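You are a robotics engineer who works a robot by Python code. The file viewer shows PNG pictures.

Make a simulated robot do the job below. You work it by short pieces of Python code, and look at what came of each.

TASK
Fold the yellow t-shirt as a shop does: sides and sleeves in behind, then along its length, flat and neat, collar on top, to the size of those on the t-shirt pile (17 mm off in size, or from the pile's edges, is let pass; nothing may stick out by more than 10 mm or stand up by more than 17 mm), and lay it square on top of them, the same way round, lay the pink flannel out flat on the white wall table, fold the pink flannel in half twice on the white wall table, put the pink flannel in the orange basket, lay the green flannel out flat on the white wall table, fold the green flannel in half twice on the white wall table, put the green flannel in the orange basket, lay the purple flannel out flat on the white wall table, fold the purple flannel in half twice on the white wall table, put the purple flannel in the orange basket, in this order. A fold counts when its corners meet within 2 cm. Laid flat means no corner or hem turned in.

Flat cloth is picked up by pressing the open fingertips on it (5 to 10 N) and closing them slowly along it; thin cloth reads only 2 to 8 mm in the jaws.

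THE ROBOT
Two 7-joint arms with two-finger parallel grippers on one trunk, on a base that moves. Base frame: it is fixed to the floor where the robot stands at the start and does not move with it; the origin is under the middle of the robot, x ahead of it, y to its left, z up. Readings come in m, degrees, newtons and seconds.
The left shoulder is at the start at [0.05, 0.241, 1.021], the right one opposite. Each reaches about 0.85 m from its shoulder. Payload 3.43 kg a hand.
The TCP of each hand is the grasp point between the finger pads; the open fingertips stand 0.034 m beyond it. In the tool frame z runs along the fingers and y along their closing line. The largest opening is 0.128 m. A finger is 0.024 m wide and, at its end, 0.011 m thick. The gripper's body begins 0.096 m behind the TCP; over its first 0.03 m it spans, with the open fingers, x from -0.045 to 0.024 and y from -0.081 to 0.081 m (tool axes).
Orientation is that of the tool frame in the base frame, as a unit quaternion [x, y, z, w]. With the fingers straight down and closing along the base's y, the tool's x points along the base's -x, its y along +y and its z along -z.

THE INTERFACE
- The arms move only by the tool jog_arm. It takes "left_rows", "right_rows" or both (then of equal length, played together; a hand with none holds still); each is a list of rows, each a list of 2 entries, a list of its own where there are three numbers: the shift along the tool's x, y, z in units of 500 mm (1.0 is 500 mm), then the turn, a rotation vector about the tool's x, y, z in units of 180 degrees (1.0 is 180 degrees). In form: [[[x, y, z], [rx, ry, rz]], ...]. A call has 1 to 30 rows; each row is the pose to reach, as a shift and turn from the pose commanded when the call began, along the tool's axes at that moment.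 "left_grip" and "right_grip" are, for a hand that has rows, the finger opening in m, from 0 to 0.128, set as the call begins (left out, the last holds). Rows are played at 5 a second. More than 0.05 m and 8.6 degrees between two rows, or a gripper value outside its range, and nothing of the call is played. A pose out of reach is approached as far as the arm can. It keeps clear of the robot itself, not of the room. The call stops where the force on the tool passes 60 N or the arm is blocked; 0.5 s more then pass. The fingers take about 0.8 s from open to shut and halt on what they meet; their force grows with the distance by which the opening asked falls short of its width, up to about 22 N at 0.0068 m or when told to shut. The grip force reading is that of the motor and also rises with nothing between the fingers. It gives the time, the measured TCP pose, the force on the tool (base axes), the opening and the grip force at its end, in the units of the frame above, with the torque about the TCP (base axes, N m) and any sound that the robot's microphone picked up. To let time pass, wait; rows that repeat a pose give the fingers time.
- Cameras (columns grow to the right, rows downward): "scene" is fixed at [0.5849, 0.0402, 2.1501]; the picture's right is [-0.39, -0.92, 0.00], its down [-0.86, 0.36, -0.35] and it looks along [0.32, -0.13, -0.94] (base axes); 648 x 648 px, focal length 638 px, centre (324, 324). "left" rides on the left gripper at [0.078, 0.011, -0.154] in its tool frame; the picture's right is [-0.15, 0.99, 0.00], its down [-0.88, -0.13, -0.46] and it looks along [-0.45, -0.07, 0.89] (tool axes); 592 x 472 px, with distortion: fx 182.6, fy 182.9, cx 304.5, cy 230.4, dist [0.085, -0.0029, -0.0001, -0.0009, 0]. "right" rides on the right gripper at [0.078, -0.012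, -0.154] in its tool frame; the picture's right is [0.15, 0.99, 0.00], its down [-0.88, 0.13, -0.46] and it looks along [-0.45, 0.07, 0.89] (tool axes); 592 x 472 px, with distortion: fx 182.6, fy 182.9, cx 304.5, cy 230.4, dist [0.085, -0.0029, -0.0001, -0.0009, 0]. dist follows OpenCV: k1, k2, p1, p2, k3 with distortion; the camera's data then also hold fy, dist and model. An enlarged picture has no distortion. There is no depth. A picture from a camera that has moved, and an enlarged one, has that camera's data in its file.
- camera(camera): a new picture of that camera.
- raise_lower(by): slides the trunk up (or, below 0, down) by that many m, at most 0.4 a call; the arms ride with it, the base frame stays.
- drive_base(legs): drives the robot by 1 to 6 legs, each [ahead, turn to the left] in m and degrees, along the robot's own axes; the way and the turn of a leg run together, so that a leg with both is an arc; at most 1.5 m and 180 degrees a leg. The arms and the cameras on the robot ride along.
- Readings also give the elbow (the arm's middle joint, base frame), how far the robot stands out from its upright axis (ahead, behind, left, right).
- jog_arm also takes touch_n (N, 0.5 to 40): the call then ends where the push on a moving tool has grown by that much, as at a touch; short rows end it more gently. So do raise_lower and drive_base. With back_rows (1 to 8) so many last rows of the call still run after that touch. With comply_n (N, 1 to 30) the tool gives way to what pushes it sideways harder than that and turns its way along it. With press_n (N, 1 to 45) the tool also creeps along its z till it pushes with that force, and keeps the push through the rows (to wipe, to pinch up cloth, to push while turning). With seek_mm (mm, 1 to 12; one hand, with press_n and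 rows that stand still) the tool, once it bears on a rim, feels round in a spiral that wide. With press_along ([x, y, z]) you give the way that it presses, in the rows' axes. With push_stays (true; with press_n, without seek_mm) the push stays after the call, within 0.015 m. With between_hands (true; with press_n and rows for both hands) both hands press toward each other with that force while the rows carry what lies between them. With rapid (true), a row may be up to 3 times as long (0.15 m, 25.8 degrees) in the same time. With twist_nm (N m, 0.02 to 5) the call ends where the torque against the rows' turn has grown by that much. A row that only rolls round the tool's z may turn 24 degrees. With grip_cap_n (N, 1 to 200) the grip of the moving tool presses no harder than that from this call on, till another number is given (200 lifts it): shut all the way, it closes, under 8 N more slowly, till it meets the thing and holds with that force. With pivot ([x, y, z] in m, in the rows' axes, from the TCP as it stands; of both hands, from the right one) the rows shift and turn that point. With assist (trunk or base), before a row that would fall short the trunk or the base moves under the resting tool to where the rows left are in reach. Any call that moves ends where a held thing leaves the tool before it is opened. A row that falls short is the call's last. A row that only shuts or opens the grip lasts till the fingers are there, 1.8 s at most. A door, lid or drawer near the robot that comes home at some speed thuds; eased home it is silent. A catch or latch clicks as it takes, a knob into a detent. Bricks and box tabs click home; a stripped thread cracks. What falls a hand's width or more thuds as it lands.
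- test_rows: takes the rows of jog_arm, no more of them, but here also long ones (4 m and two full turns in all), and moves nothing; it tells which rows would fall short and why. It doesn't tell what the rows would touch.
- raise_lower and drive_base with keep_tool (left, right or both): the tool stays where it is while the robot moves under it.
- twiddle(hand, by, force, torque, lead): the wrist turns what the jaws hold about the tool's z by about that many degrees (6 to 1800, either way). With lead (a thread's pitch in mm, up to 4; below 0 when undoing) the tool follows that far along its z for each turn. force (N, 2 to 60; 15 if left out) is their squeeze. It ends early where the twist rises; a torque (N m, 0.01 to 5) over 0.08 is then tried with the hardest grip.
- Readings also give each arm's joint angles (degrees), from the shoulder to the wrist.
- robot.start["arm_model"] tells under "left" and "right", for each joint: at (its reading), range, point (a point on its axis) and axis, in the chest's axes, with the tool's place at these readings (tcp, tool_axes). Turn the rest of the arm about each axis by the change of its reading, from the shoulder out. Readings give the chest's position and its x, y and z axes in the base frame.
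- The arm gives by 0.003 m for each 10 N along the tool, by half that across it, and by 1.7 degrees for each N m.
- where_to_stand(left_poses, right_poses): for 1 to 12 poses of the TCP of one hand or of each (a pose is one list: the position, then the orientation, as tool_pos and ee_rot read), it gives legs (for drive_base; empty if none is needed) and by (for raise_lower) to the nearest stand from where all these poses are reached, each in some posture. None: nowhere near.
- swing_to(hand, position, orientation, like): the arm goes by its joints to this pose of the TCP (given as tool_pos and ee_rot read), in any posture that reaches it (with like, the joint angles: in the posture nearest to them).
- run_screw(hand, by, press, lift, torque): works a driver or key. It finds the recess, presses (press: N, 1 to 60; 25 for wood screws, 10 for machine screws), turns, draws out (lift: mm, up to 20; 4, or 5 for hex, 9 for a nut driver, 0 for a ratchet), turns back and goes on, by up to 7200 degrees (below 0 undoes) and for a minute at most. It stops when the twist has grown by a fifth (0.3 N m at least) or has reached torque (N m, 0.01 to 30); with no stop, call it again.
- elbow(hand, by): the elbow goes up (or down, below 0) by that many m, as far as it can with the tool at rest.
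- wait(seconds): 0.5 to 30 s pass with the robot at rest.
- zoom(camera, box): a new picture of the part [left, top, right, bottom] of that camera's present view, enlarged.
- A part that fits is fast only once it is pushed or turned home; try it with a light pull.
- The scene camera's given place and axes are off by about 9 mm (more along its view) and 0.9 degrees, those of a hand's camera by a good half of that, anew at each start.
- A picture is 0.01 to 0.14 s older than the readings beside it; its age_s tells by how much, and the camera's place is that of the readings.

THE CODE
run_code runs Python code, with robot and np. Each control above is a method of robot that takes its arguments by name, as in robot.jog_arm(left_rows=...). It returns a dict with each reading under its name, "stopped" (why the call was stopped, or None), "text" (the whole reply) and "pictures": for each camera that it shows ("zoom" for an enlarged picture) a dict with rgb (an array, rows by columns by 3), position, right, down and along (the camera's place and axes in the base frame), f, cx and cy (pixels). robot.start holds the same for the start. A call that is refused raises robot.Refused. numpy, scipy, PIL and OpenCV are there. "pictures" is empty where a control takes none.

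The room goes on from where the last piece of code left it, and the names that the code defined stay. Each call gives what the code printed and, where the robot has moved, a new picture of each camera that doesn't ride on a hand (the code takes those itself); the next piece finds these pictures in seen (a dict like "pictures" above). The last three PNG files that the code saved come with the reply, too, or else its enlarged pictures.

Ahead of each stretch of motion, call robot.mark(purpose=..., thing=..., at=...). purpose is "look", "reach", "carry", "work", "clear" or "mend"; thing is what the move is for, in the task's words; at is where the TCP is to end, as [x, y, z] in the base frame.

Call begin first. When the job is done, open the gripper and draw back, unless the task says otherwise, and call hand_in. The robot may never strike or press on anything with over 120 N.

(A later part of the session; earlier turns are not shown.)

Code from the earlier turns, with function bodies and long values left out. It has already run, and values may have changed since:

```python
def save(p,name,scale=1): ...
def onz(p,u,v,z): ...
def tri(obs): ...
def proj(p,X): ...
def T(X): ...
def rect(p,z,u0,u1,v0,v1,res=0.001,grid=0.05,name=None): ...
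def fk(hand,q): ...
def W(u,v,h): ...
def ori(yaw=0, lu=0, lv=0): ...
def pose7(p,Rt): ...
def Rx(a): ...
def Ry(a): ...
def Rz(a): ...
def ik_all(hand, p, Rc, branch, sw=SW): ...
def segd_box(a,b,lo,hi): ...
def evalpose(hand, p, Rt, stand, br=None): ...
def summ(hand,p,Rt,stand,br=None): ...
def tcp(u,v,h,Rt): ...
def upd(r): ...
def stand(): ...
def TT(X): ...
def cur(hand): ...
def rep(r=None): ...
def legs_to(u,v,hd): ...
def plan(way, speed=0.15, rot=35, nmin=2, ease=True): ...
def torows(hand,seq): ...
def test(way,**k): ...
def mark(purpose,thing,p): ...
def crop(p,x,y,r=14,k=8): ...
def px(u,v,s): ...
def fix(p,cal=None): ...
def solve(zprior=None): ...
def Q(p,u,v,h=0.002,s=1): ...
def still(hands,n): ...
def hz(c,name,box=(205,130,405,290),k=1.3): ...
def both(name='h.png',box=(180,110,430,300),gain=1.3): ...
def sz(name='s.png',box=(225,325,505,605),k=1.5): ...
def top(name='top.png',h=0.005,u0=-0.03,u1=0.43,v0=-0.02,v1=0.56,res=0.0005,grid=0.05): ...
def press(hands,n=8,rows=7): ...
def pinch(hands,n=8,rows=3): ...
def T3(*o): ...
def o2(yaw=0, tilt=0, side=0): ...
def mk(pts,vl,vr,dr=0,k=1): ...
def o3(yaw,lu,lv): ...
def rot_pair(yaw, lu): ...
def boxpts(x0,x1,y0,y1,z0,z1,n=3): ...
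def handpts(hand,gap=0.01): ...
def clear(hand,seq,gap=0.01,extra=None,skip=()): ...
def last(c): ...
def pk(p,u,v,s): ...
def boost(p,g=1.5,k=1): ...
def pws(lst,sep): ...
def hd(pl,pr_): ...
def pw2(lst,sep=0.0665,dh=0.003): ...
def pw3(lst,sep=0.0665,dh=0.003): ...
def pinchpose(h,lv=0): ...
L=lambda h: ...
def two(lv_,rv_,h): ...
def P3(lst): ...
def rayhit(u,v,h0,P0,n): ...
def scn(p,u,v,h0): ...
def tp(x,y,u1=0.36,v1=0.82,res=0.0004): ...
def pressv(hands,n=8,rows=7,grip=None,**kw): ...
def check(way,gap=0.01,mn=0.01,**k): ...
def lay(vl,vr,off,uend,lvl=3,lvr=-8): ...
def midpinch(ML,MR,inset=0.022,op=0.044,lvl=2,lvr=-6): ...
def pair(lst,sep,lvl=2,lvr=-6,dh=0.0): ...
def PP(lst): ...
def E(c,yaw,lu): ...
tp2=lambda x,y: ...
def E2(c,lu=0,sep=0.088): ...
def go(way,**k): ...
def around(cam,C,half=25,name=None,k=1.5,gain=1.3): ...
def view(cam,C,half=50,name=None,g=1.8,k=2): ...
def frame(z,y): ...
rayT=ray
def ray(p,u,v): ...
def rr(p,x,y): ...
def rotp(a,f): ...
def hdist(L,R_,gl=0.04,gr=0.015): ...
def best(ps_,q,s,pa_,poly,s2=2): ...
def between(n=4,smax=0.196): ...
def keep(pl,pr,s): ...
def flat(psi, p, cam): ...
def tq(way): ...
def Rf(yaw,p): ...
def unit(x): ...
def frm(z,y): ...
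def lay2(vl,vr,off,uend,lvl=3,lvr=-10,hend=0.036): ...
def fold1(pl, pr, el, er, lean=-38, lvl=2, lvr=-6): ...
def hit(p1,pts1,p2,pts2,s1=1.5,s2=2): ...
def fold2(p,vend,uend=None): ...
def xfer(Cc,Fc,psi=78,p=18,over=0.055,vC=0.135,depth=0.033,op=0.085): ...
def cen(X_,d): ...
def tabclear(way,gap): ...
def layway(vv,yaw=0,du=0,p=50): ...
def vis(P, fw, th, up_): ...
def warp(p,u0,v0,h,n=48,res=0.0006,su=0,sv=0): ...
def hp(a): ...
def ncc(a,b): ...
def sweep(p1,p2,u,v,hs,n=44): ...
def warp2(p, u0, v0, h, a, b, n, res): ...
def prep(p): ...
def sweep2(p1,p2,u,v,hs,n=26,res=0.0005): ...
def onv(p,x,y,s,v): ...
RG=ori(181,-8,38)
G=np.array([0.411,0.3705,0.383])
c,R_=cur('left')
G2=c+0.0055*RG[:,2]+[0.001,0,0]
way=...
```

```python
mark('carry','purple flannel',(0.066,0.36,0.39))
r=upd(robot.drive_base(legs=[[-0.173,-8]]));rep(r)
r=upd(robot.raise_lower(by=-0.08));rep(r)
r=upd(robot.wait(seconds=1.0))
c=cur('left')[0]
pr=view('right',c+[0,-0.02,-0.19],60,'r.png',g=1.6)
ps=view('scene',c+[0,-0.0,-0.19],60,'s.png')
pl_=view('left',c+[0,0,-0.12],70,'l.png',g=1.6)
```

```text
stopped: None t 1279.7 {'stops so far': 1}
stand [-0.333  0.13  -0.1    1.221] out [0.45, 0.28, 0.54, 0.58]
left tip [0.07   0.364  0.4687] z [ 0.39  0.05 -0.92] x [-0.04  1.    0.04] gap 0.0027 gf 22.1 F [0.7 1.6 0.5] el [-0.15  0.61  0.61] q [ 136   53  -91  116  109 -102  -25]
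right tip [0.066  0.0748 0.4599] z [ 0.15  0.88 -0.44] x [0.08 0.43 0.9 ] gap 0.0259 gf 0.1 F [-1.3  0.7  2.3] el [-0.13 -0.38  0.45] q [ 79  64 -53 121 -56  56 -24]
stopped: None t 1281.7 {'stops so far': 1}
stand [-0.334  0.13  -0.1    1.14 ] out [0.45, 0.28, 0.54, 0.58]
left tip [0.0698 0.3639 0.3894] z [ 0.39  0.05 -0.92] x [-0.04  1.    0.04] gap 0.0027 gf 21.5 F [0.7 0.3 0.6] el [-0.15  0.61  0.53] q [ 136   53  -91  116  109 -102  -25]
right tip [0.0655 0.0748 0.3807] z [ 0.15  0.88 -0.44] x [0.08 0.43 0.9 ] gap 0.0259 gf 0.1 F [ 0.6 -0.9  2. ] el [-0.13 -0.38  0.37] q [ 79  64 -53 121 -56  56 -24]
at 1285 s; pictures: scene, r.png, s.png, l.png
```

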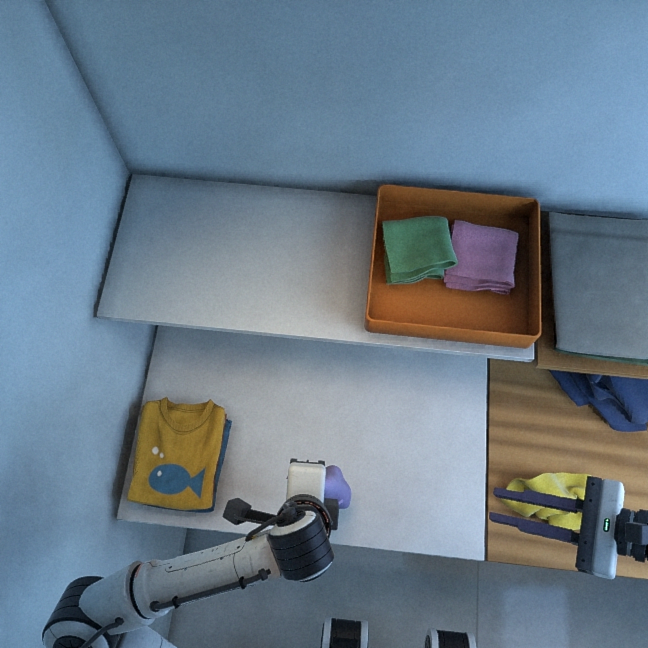

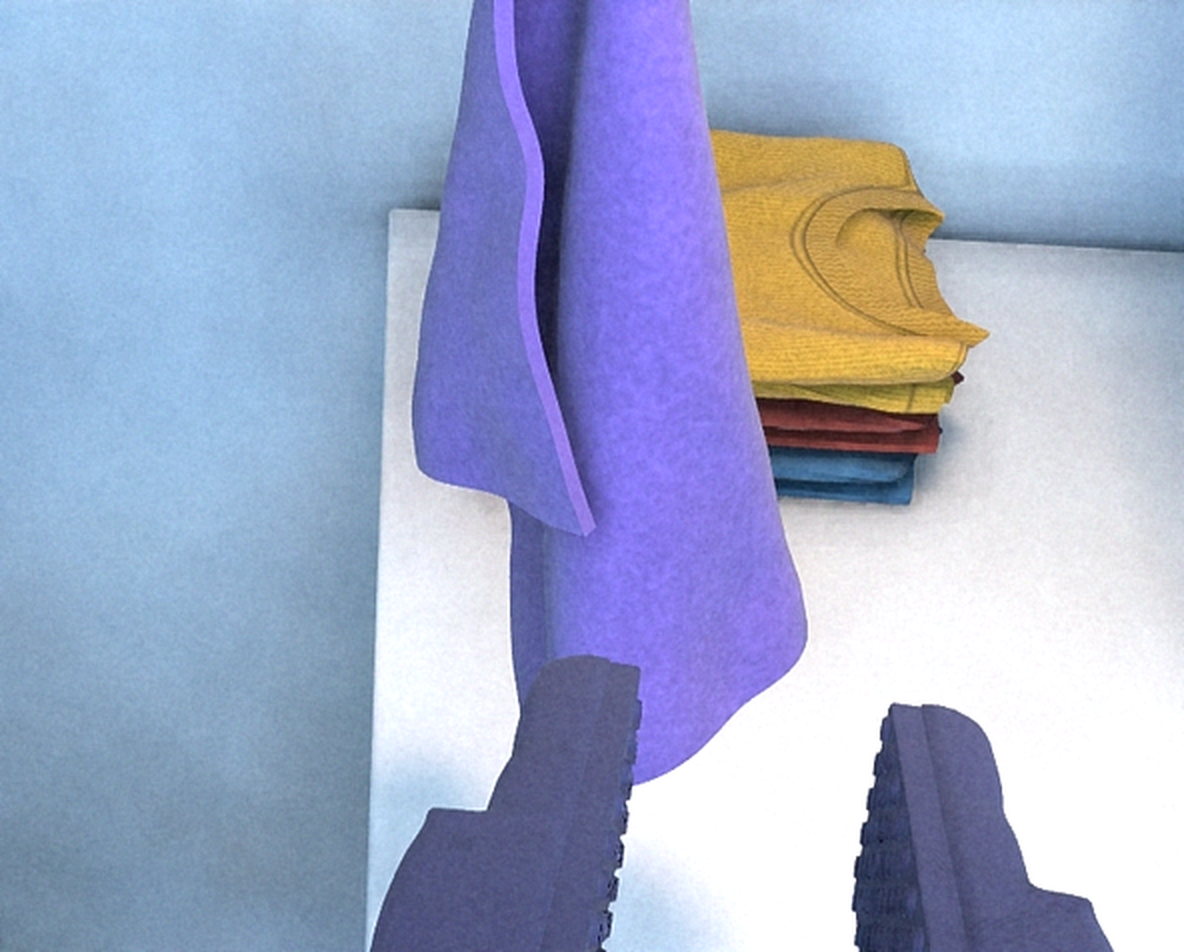

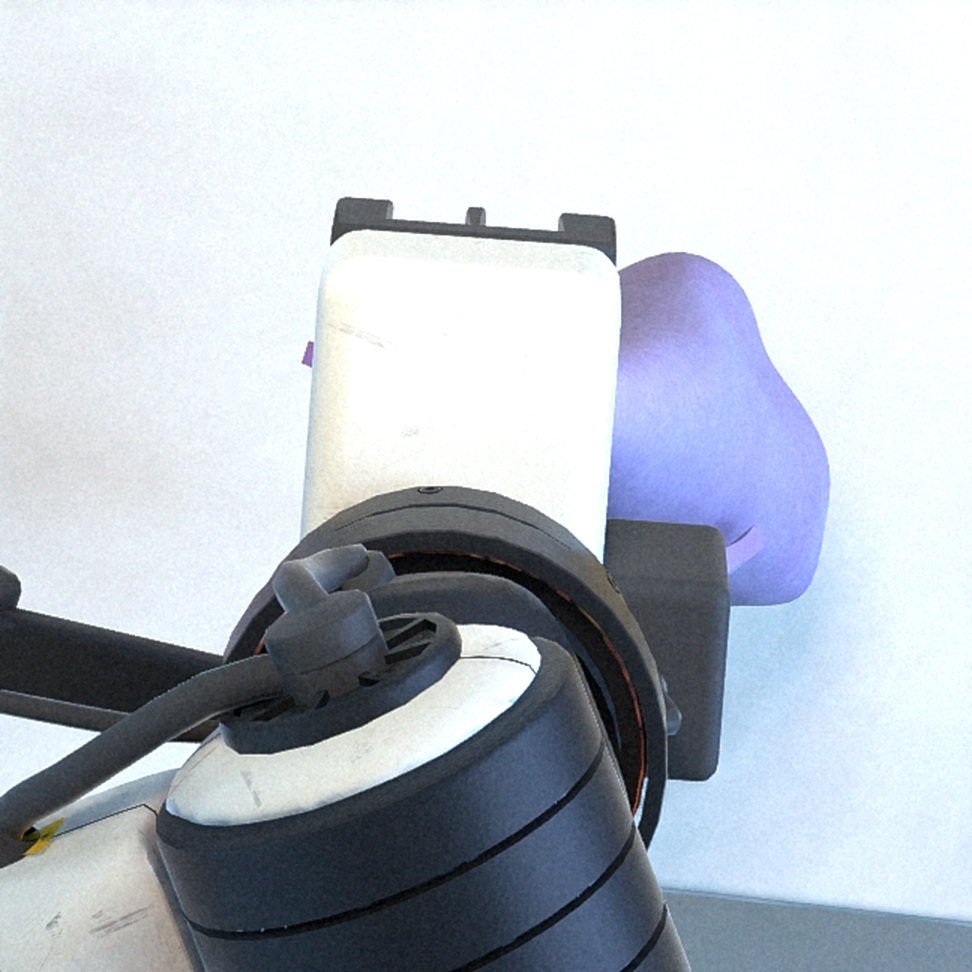

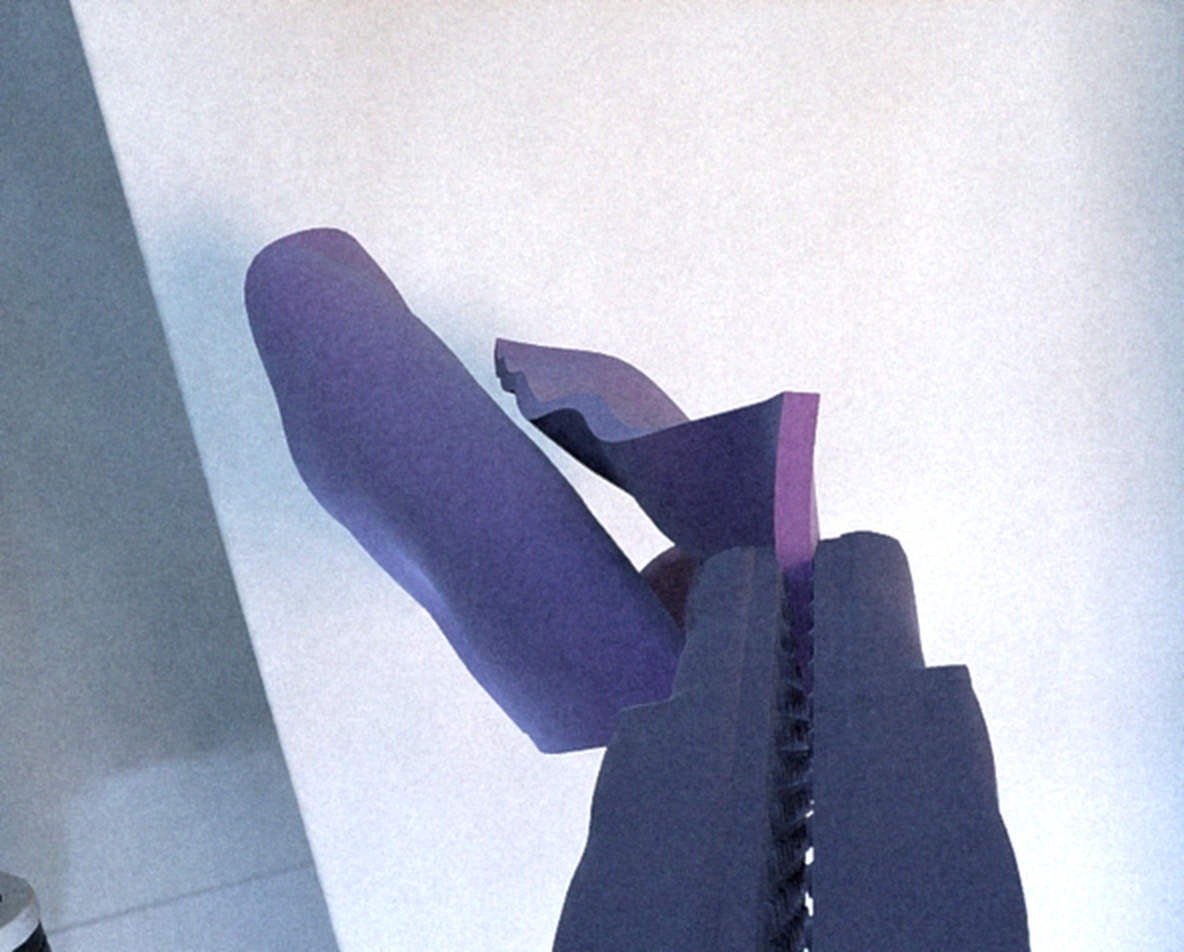

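```python
print('corner',T3(pk(ps,759,532,1.5),pk(pr,590,531,2)))
H1r=[(503,0),(507,50),(522,105),(535,170),(530,230),(526,290),(535,350),(555,420),(575,485),(590,531)]
hit(ps,[(750,543),(740,552),(728,560)],pr,H1r)
hit(pr,[(560,527),(530,512),(505,495),(470,487),(435,478),(415,440)],pl_,[(545,750),(480,680),(425,600),(360,540),(305,480),(270,380),(246,290)],2,2)
hit(pr,H1r[::2],pl_,[(610,745),(545,750),(520,725)],2,2)
p1=view('right',T3(pk(ps,759,532,1.5),pk(pr,590,531,2))[0]+[0,0,0.02],25,'r.png',g=1.8)
p2=view('scene',T3(pk(ps,759,532,1.5),pk(pr,590,531,2))[0],25,'s.png')
```

```text
corner (array([0.0664, 0.3034, 0.2135]), [0.0009, 0.0009])
(750, 543) (array([0.0646, 0.3051, 0.2153]), [0.0, 0.0])
(740, 552) (array([0.0616, 0.3073, 0.2237]), [0.0, 0.0])
(728, 560) (array([0.0587, 0.3098, 0.2328]), [0.0001, 0.0001])
(560, 527) (array([0.0572, 0.2937, 0.2231]), [0.0001, 0.0001])
(530, 512) (array([0.0502, 0.3057, 0.2171]), [0.0001, 0.0001])
(505, 495) (array([0.0441, 0.3198, 0.2103]), [0.0, 0.0])
(470, 487) (array([0.0353, 0.3357, 0.199 ]), [0.0002, 0.0002])
(435, 478) (array([0.0256, 0.351 , 0.1888]), [0.0001, 0.0001])
(415, 440) (array([0.0198, 0.3799, 0.1782]), [0.0005, 0.0005])
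(503, 0) (array([0.0426, 0.3357, 0.3323]), [0.0001, 0.0001])
(522, 105) (array([0.0467, 0.3279, 0.3135]), [0.0, 0.0])
(530, 230) (array([0.0489, 0.3184, 0.2891]), [0.0001, 0.0001])
(535, 350) (array([0.0504, 0.3108, 0.2624]), [0.0, 0.0])
(575, 485) (array([0.0605, 0.2959, 0.2347]), [0.0001, 0.0001])
at 1285 s; pictures: r.png, s.png
```

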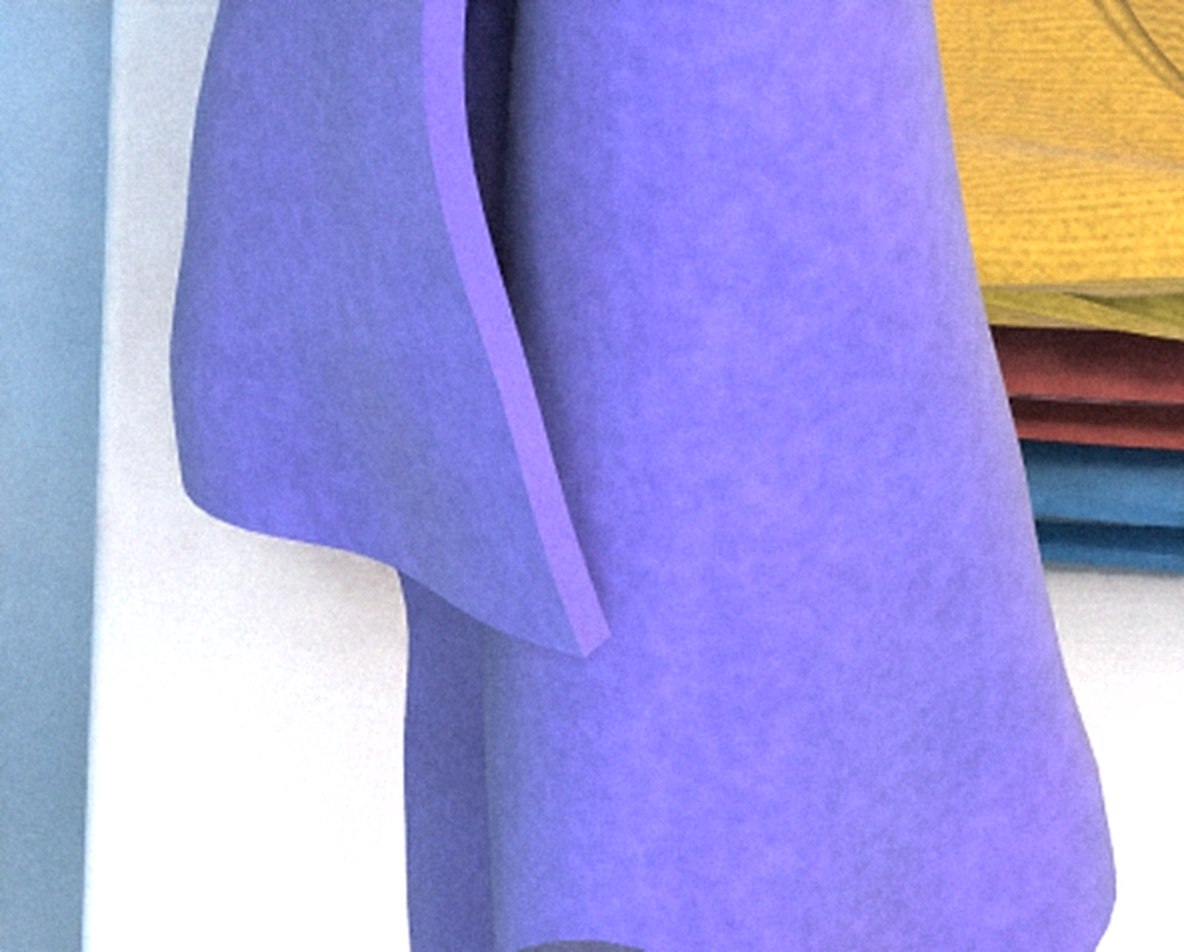

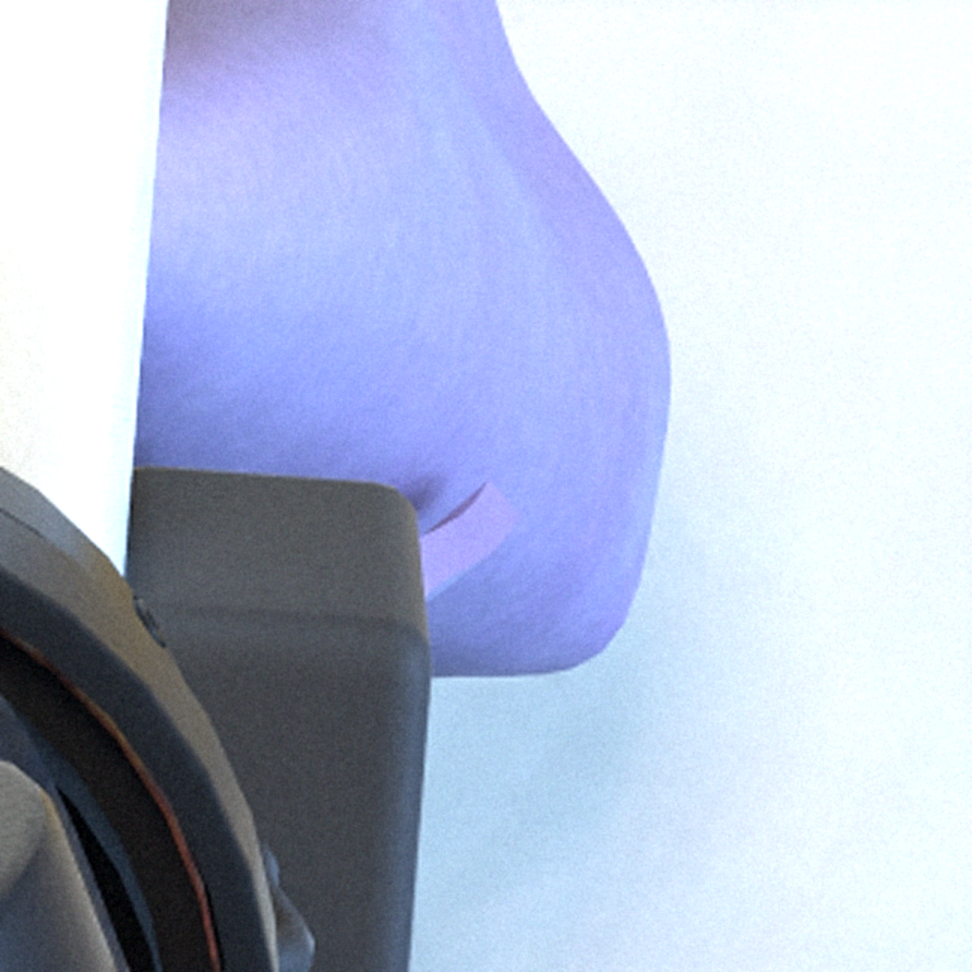

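```python
coneS=[(640,262),(680,252),(720,268),(752,310),(770,370),(805,420),(828,470),(825,530),(812,590),(780,604),(735,604)]
coneR=[(760,400),(785,520),(805,600),(803,655),(770,685),(735,710),(700,750),(660,778),(635,784)]
hit(ps,coneS,pr,coneR)
Cn=np.array([0.0664,0.3034,0.2135]);h1=unit([-0.35,0.3,0.89])
for z in [(-0.3,0.92,-0.25),(-0.42,0.86,-0.3),(-0.5,0.8,-0.35)]:
    z=unit(z);y=np.cross(z,h1);y=unit(y)
    R_=frm(z,y)
    if R_[2,0]<0: R_=frm(z,-y)
    G=Cn+0.017*h1+0.018*z
    print(np.round(R_,2).T.tolist(),np.round(G,4),tq({'right':[(G-0.06*z,R_),(G,R_)]}))
```

```text
(640, 262) (array([0.1302, 0.3362, 0.1684]), [0.0001, 0.0001])
(680, 252) (array([0.1323, 0.3273, 0.1676]), [0.0012, 0.0012])
(720, 268) (array([0.129 , 0.3175, 0.1769]), [0.0004, 0.0004])
(752, 310) (array([0.1136, 0.3097, 0.2251]), [0.0001, 0.0001])
(770, 370) (array([0.1113, 0.3033, 0.1473]), [0.0002, 0.0002])
(805, 420) (array([0.1015, 0.2939, 0.1422]), [0.0, 0.0])
(828, 470) (array([0.091 , 0.2873, 0.1378]), [0.0, 0.0])
(825, 530) (array([0.0797, 0.2866, 0.133 ]), [0.0019, 0.0019])
(812, 590) (array([0.0729, 0.2882, 0.1309]), [0.0089, 0.0089])
(780, 604) (array([0.0718, 0.2951, 0.1227]), [0.011, 0.011])
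(735, 604) (array([0.0725, 0.3056, 0.1105]), [0.0117, 0.0117])
[[-0.31, 0.16, 0.94], [0.9, 0.36, 0.23], [-0.3, 0.92, -0.25]] [0.0551 0.3251 0.2241] ok
[[-0.29, 0.18, 0.94], [0.86, 0.48, 0.18], [-0.42, 0.86, -0.3]] [0.0529 0.3239 0.2232] ok
[[-0.3, 0.22, 0.93], [0.81, 0.57, 0.13], [-0.5, 0.8, -0.35]] [0.0515 0.3228 0.2223] ok
at 1285 s; pictures: scene
```

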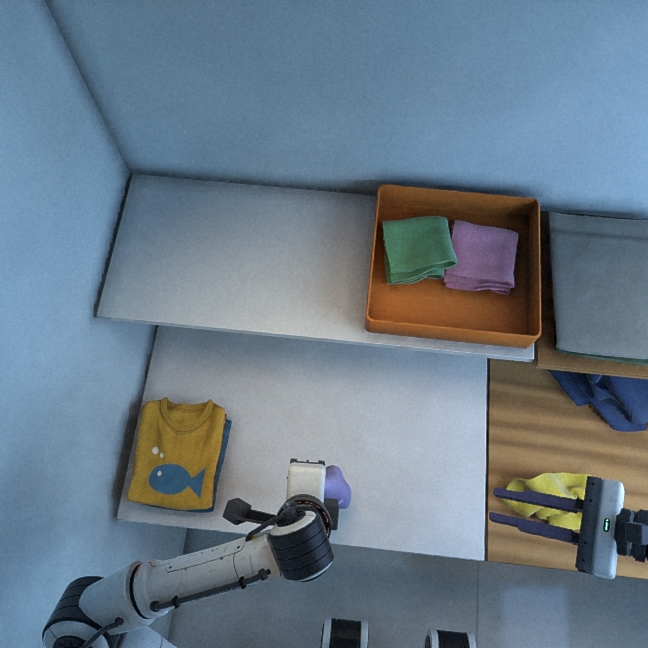

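```python
z=unit((-0.45,0.84,-0.3));y=unit(np.cross(z,h1));Rn=frm(z,y)
if Rn[2,0]<0: Rn=frm(z,-y)
yy=Rn[:,1]
G=Cn+0.017*h1+0.017*z-0.005*yy
pre=G-0.045*z
way={'right':[((0.09,0.19,0.29),frm(unit((-0.2,0.91,-0.36)),unit((0.97,0.22,0.02)))),(pre,Rn)]}
print(G,pre)
if check(way,0.026):
    mark('reach','purple flannel',G)
    r=go(way,speed=0.14)
    pr=view('right',Cn+[0,0.005,0.015],50,'r.png',g=1.7)
    ps=view('scene',Cn,35,'s.png')
```

```text
[0.0486 0.3202 0.2227] [0.0689 0.2824 0.2362]
right {}
hands 0.144 10 of 11
11 rows; every row is in reach
stopped: None t 1288.6 {"right joints allow a turn about the tool's z of": [300.0, -100.0], 'stops so far': 1}
stand [-0.334  0.13  -0.1    1.14 ] out [0.58, 0.28, 0.54, 0.37]
left tip [0.0701 0.3639 0.3887] z [ 0.39  0.05 -0.92] x [-0.04  1.    0.04] gap 0.0027 gf 22.0 F [0.7 1.3 0.7] el [-0.15  0.61  0.53] q [ 136   53  -91  116  109 -102  -25]
right tip [0.0696 0.2816 0.2355] z [-0.45  0.84 -0.3 ] x [-0.29  0.18  0.94] gap 0.0259 gf 0.1 F [0.2 1.1 1.4] el [-0.01 -0.17  0.26] q [ 64  14 -62  75 -54  72 -80]
at 1289 s; pictures: scene, r.png, s.png
```

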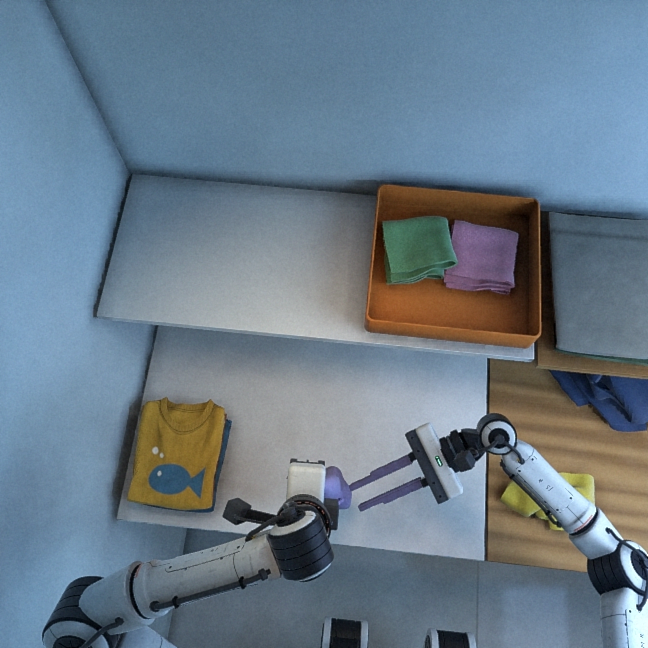

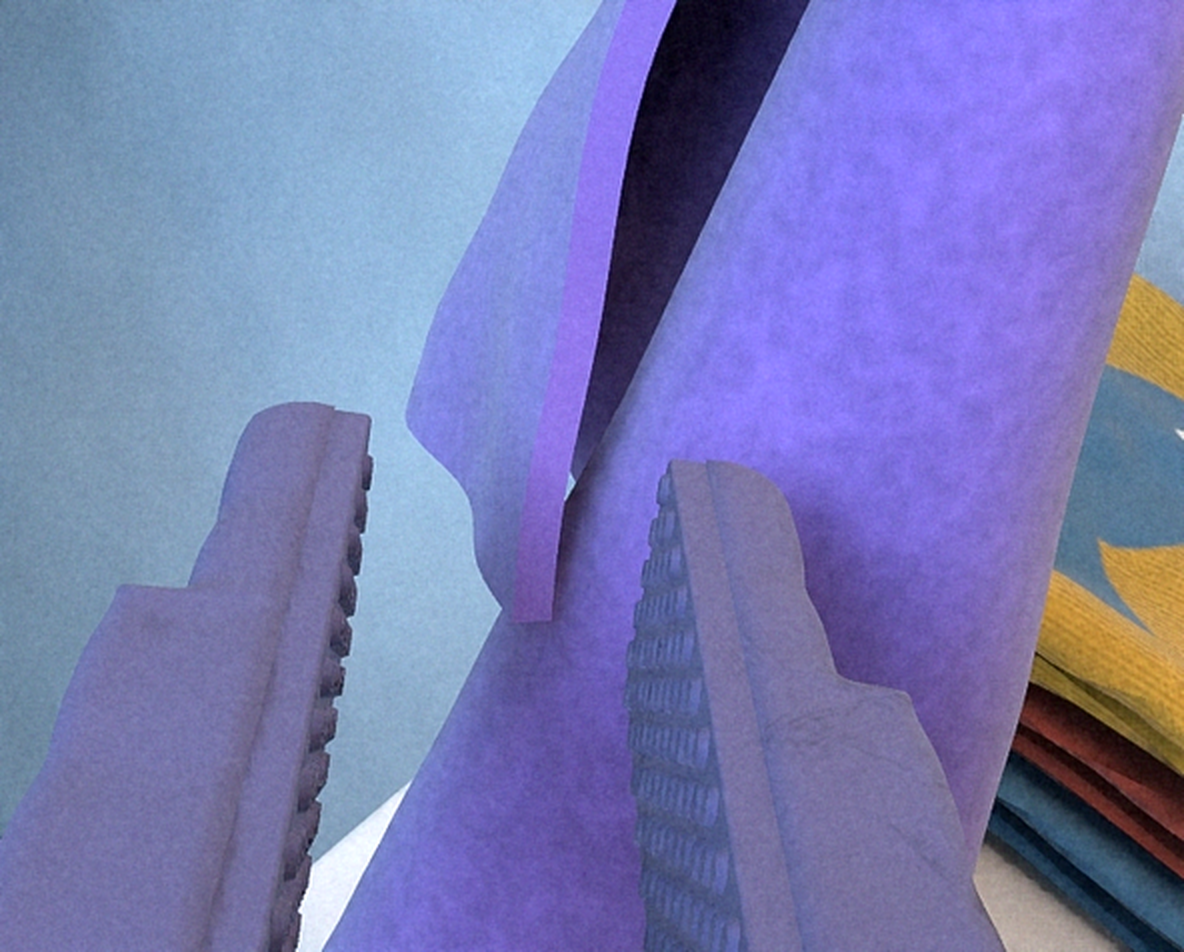

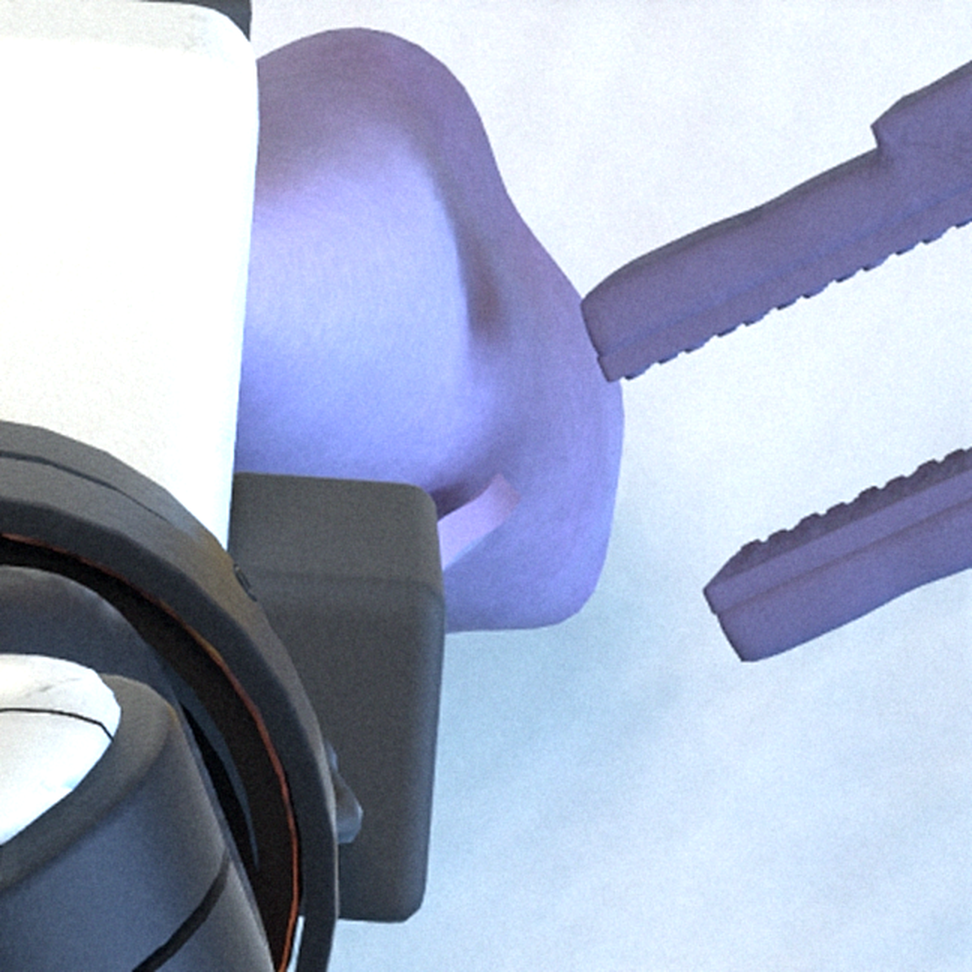

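```python
Cn2=T3(pk(ps,510,486,1.5),pk(pr,533,621,2));print(Cn2)
c,R_=cur('right');print('corner in tool',np.round(R_.T@(Cn2[0]-c),4))
G=Cn2[0]+0.018*h1+0.019*z-0.0055*yy
way={'right':[(G,Rn)]}
r=go(way,speed=0.05)
pr=view('right',Cn+[0,0.005,0.015],55,'r.png',g=1.7)
ps=view('scene',Cn,35,'s.png')
pl_=view('left',Cn,45,'l.png',g=1.8)
```

```text
(array([0.0683, 0.3015, 0.2137]), [0.0004, 0.0004])
corner in tool [-0.0166  0.0056  0.0238]
stopped: None t 1290.5 {"right joints allow a turn about the tool's z of": [310.0, -100.0], 'stops so far': 1}
stand [-0.334  0.13  -0.1    1.14 ] out [0.56, 0.28, 0.54, 0.35]
left tip [0.07   0.364  0.3887] z [ 0.39  0.05 -0.92] x [-0.04  1.    0.04] gap 0.0027 gf 21.4 F [0.8 2.  0. ] el [-0.15  0.61  0.53] q [ 136   53  -91  116  109 -102  -25]
right tip [0.0495 0.3203 0.2236] z [-0.45  0.84 -0.3 ] x [-0.29  0.18  0.94] gap 0.0259 gf 0.1 F [0.3 1.  1.1] el [-0.01 -0.14  0.25] q [ 63  10 -64  76 -56  68 -78]
at 1291 s; pictures: scene, r.png, s.png, l.png
```

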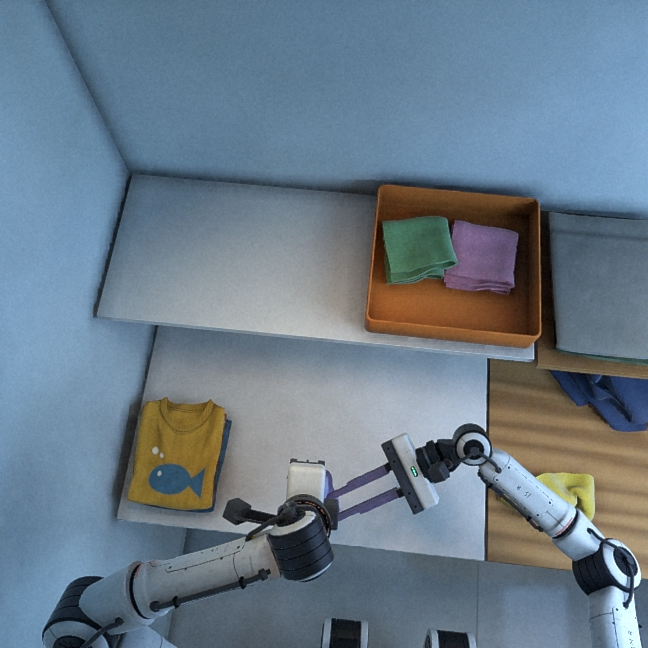

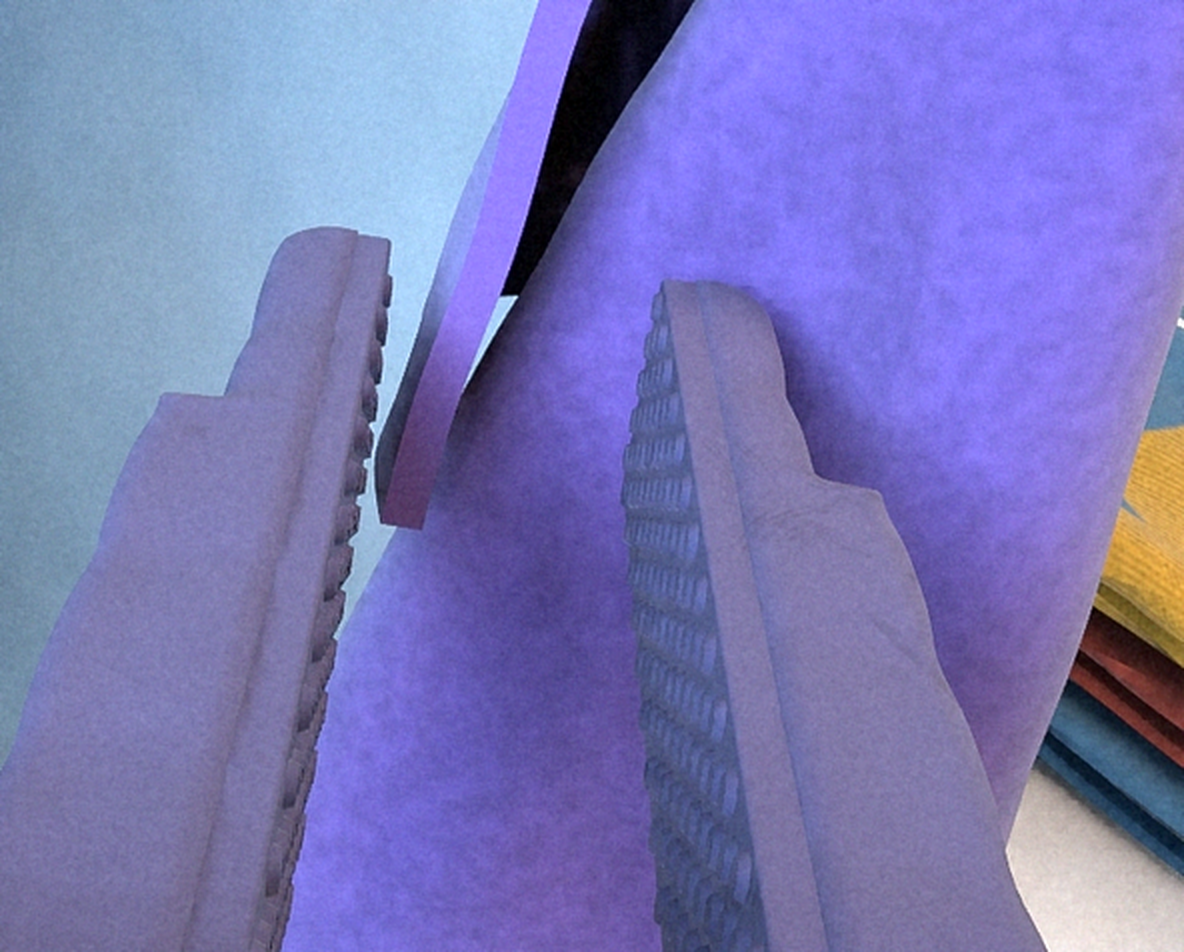

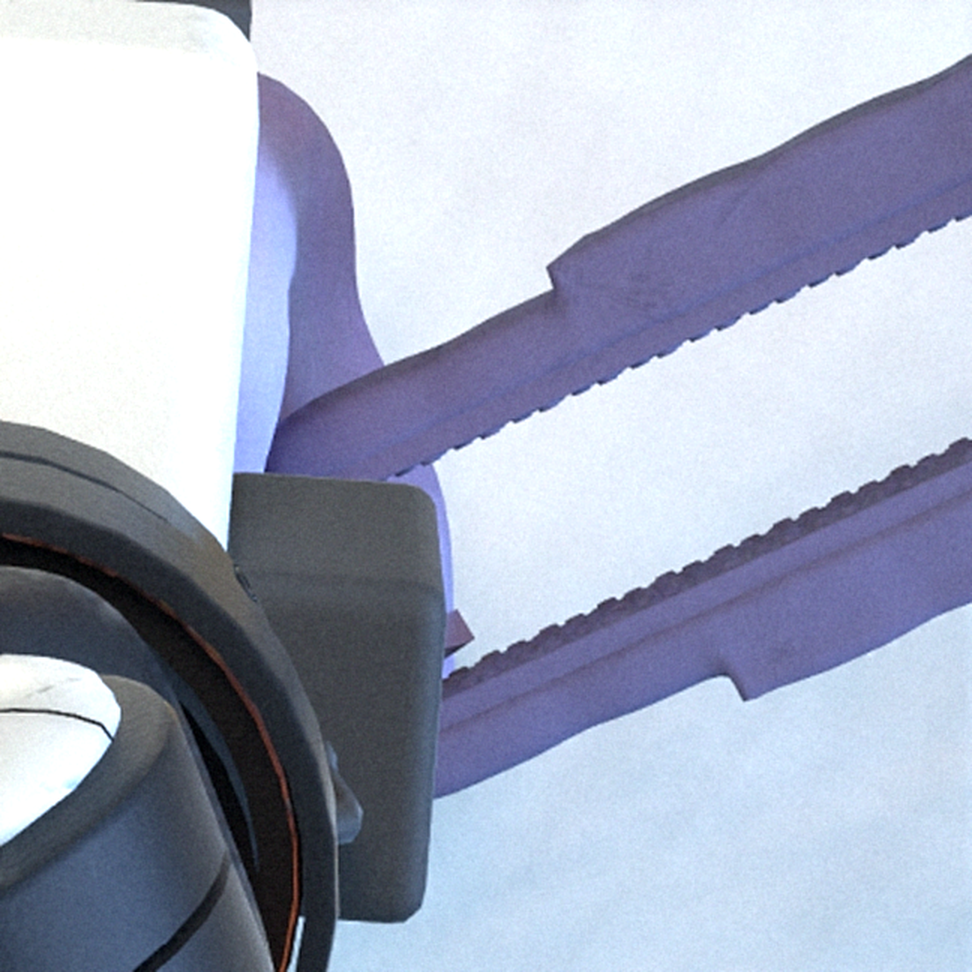

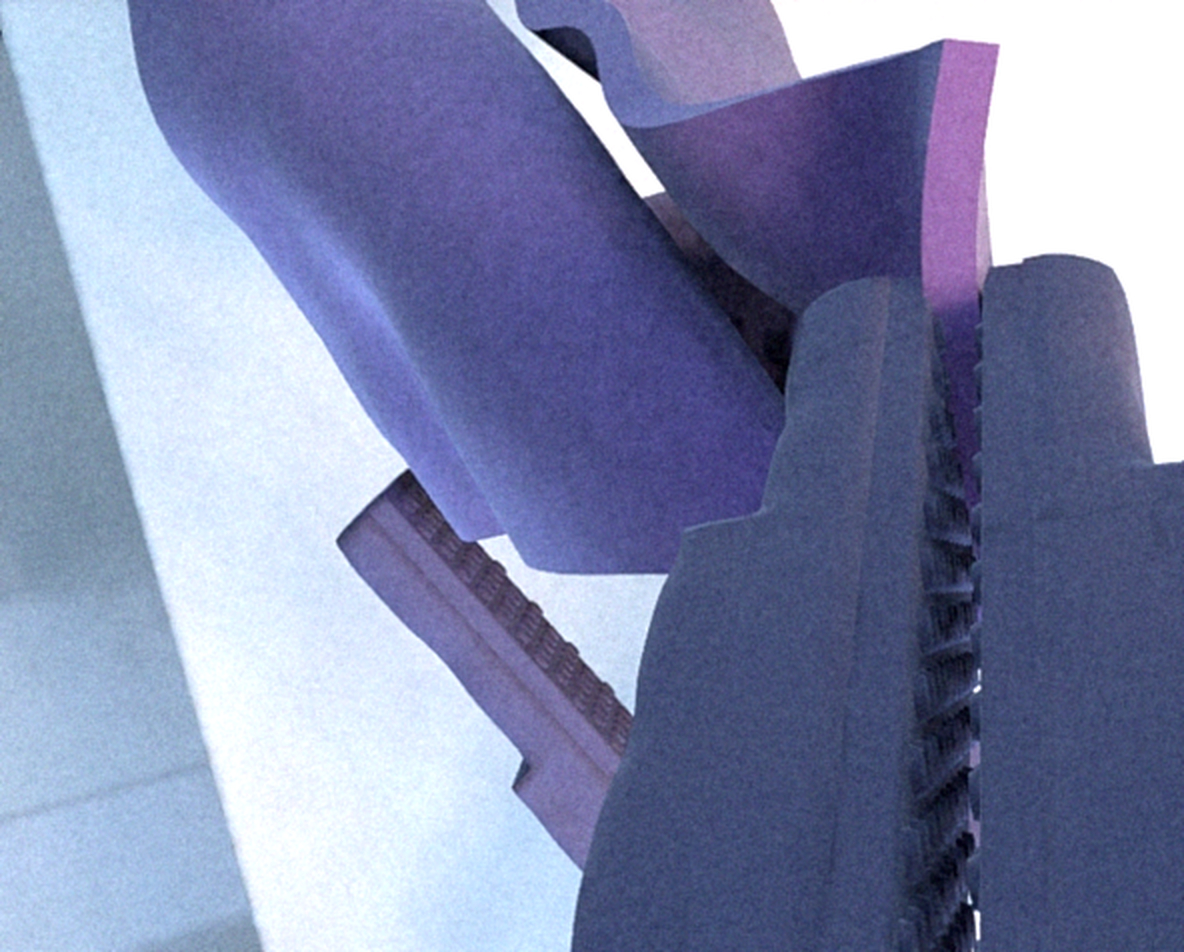

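```python
Cn3=T3(pk(ps,465,622,1.5),pk(pr,403,526,2));print(Cn3, T3(pk(ps,474,637,1.5),pk(pr,384,523,2),pk(pl_,467,541,2)))
c,R_=cur('right');print('corner in tool',np.round(R_.T@(Cn3[0]-c),4))
# hem points along right-camera rays on the plane y=const
for xy in [(440,400),(475,290),(505,190)]:
    o,d=rayT(pr,*xy,2);ot=R_.T@(o-c);dt=R_.T@d
    print(xy,[np.round(ot+dt*(zz-ot[2])/dt[2],4) for zz in(-0.015,-0.01,-0.005)])
for xy in [(520,290),(470,385),(400,530),(340,630)]:
    o,d=rayT(pr,*xy,2);ot=R_.T@(o-c);dt=R_.T@d
    print('cone edge',xy,[np.round(ot+dt*(zz-ot[2])/dt[2],4) for zz in(0.005,0.015,0.03)])
```

```text
(array([0.051 , 0.3056, 0.2113]), [0.0006, 0.0006]) (array([0.0484, 0.3025, 0.2135]), [0.0023, 0.0013, 0.003])
corner in tool [-0.0146 -0.0082 -0.0094]
(440, 400) [array([ 0.0023, -0.0069, -0.015 ]), array([ 0.0001, -0.0069, -0.01  ]), array([-0.0021, -0.0068, -0.005 ])]
(475, 290) [array([ 0.0138, -0.0051, -0.015 ]), array([ 0.0119, -0.005 , -0.01  ]), array([ 0.0101, -0.0049, -0.005 ])]
(505, 190) [array([ 0.0237, -0.0038, -0.015 ]), array([ 0.0221, -0.0036, -0.01  ]), array([ 0.0205, -0.0035, -0.005 ])]
cone edge (520, 290) [array([ 0.007 , -0.0002,  0.005 ]), array([0.0033, 0.0003, 0.015 ]), array([-0.0023,  0.0009,  0.03  ])]
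cone edge (470, 385) [array([-0.0043, -0.0038,  0.005 ]), array([-0.0086, -0.0036,  0.015 ]), array([-0.0151, -0.0032,  0.03  ])]
cone edge (400, 530) [array([-0.0226, -0.0091,  0.005 ]), array([-0.0279, -0.0091,  0.015 ]), array([-0.0358, -0.0092,  0.03  ])]
cone edge (340, 630) [array([-0.0362, -0.0143,  0.005 ]), array([-0.0422, -0.0146,  0.015 ]), array([-0.0512, -0.0151,  0.03  ])]
at 1291 s; pictures: none, as the robot has not moved
```

```python
G2=c+0.003*Rn[:,2]-0.004*Rn[:,1]
r=go({'right':[(G2,Rn)]},speed=0.007,grip={'right':0.0},hold=3,ease=False)
pr=view('right',Cn+[0,0.005,0.015],55,'r.png',g=1.7)
pl_=view('left',Cn,45,'l.png',g=1.8)
```

```text
stopped: None t 1292.6 {'left_mean force': [1.1, 1.02, 0.46], 'right_mean force': [-1.4, 0.72, 1.49], "right joints allow a turn about the tool's z of": [310.0, -100.0], 'stops so far': 1}
stand [-0.334  0.13  -0.1    1.14 ] out [0.56, 0.28, 0.54, 0.35]
left tip [0.07   0.364  0.3887] z [ 0.39  0.05 -0.92] x [-0.04  1.    0.04] gap 0.0027 gf 21.9 F [0.5 1.4 0.5] el [-0.15  0.61  0.53] q [ 136   53  -91  116  109 -102  -25]
right tip [0.0449 0.3208 0.2215] z [-0.45  0.84 -0.31] x [-0.29  0.19  0.94] gap 0.0027 gf 21.7 F [-1.2 -0.5  1.4] el [-0.01 -0.15  0.25] q [ 63  10 -64  77 -57  67 -77]
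at 1294 s; pictures: scene, r.png, l.png
```

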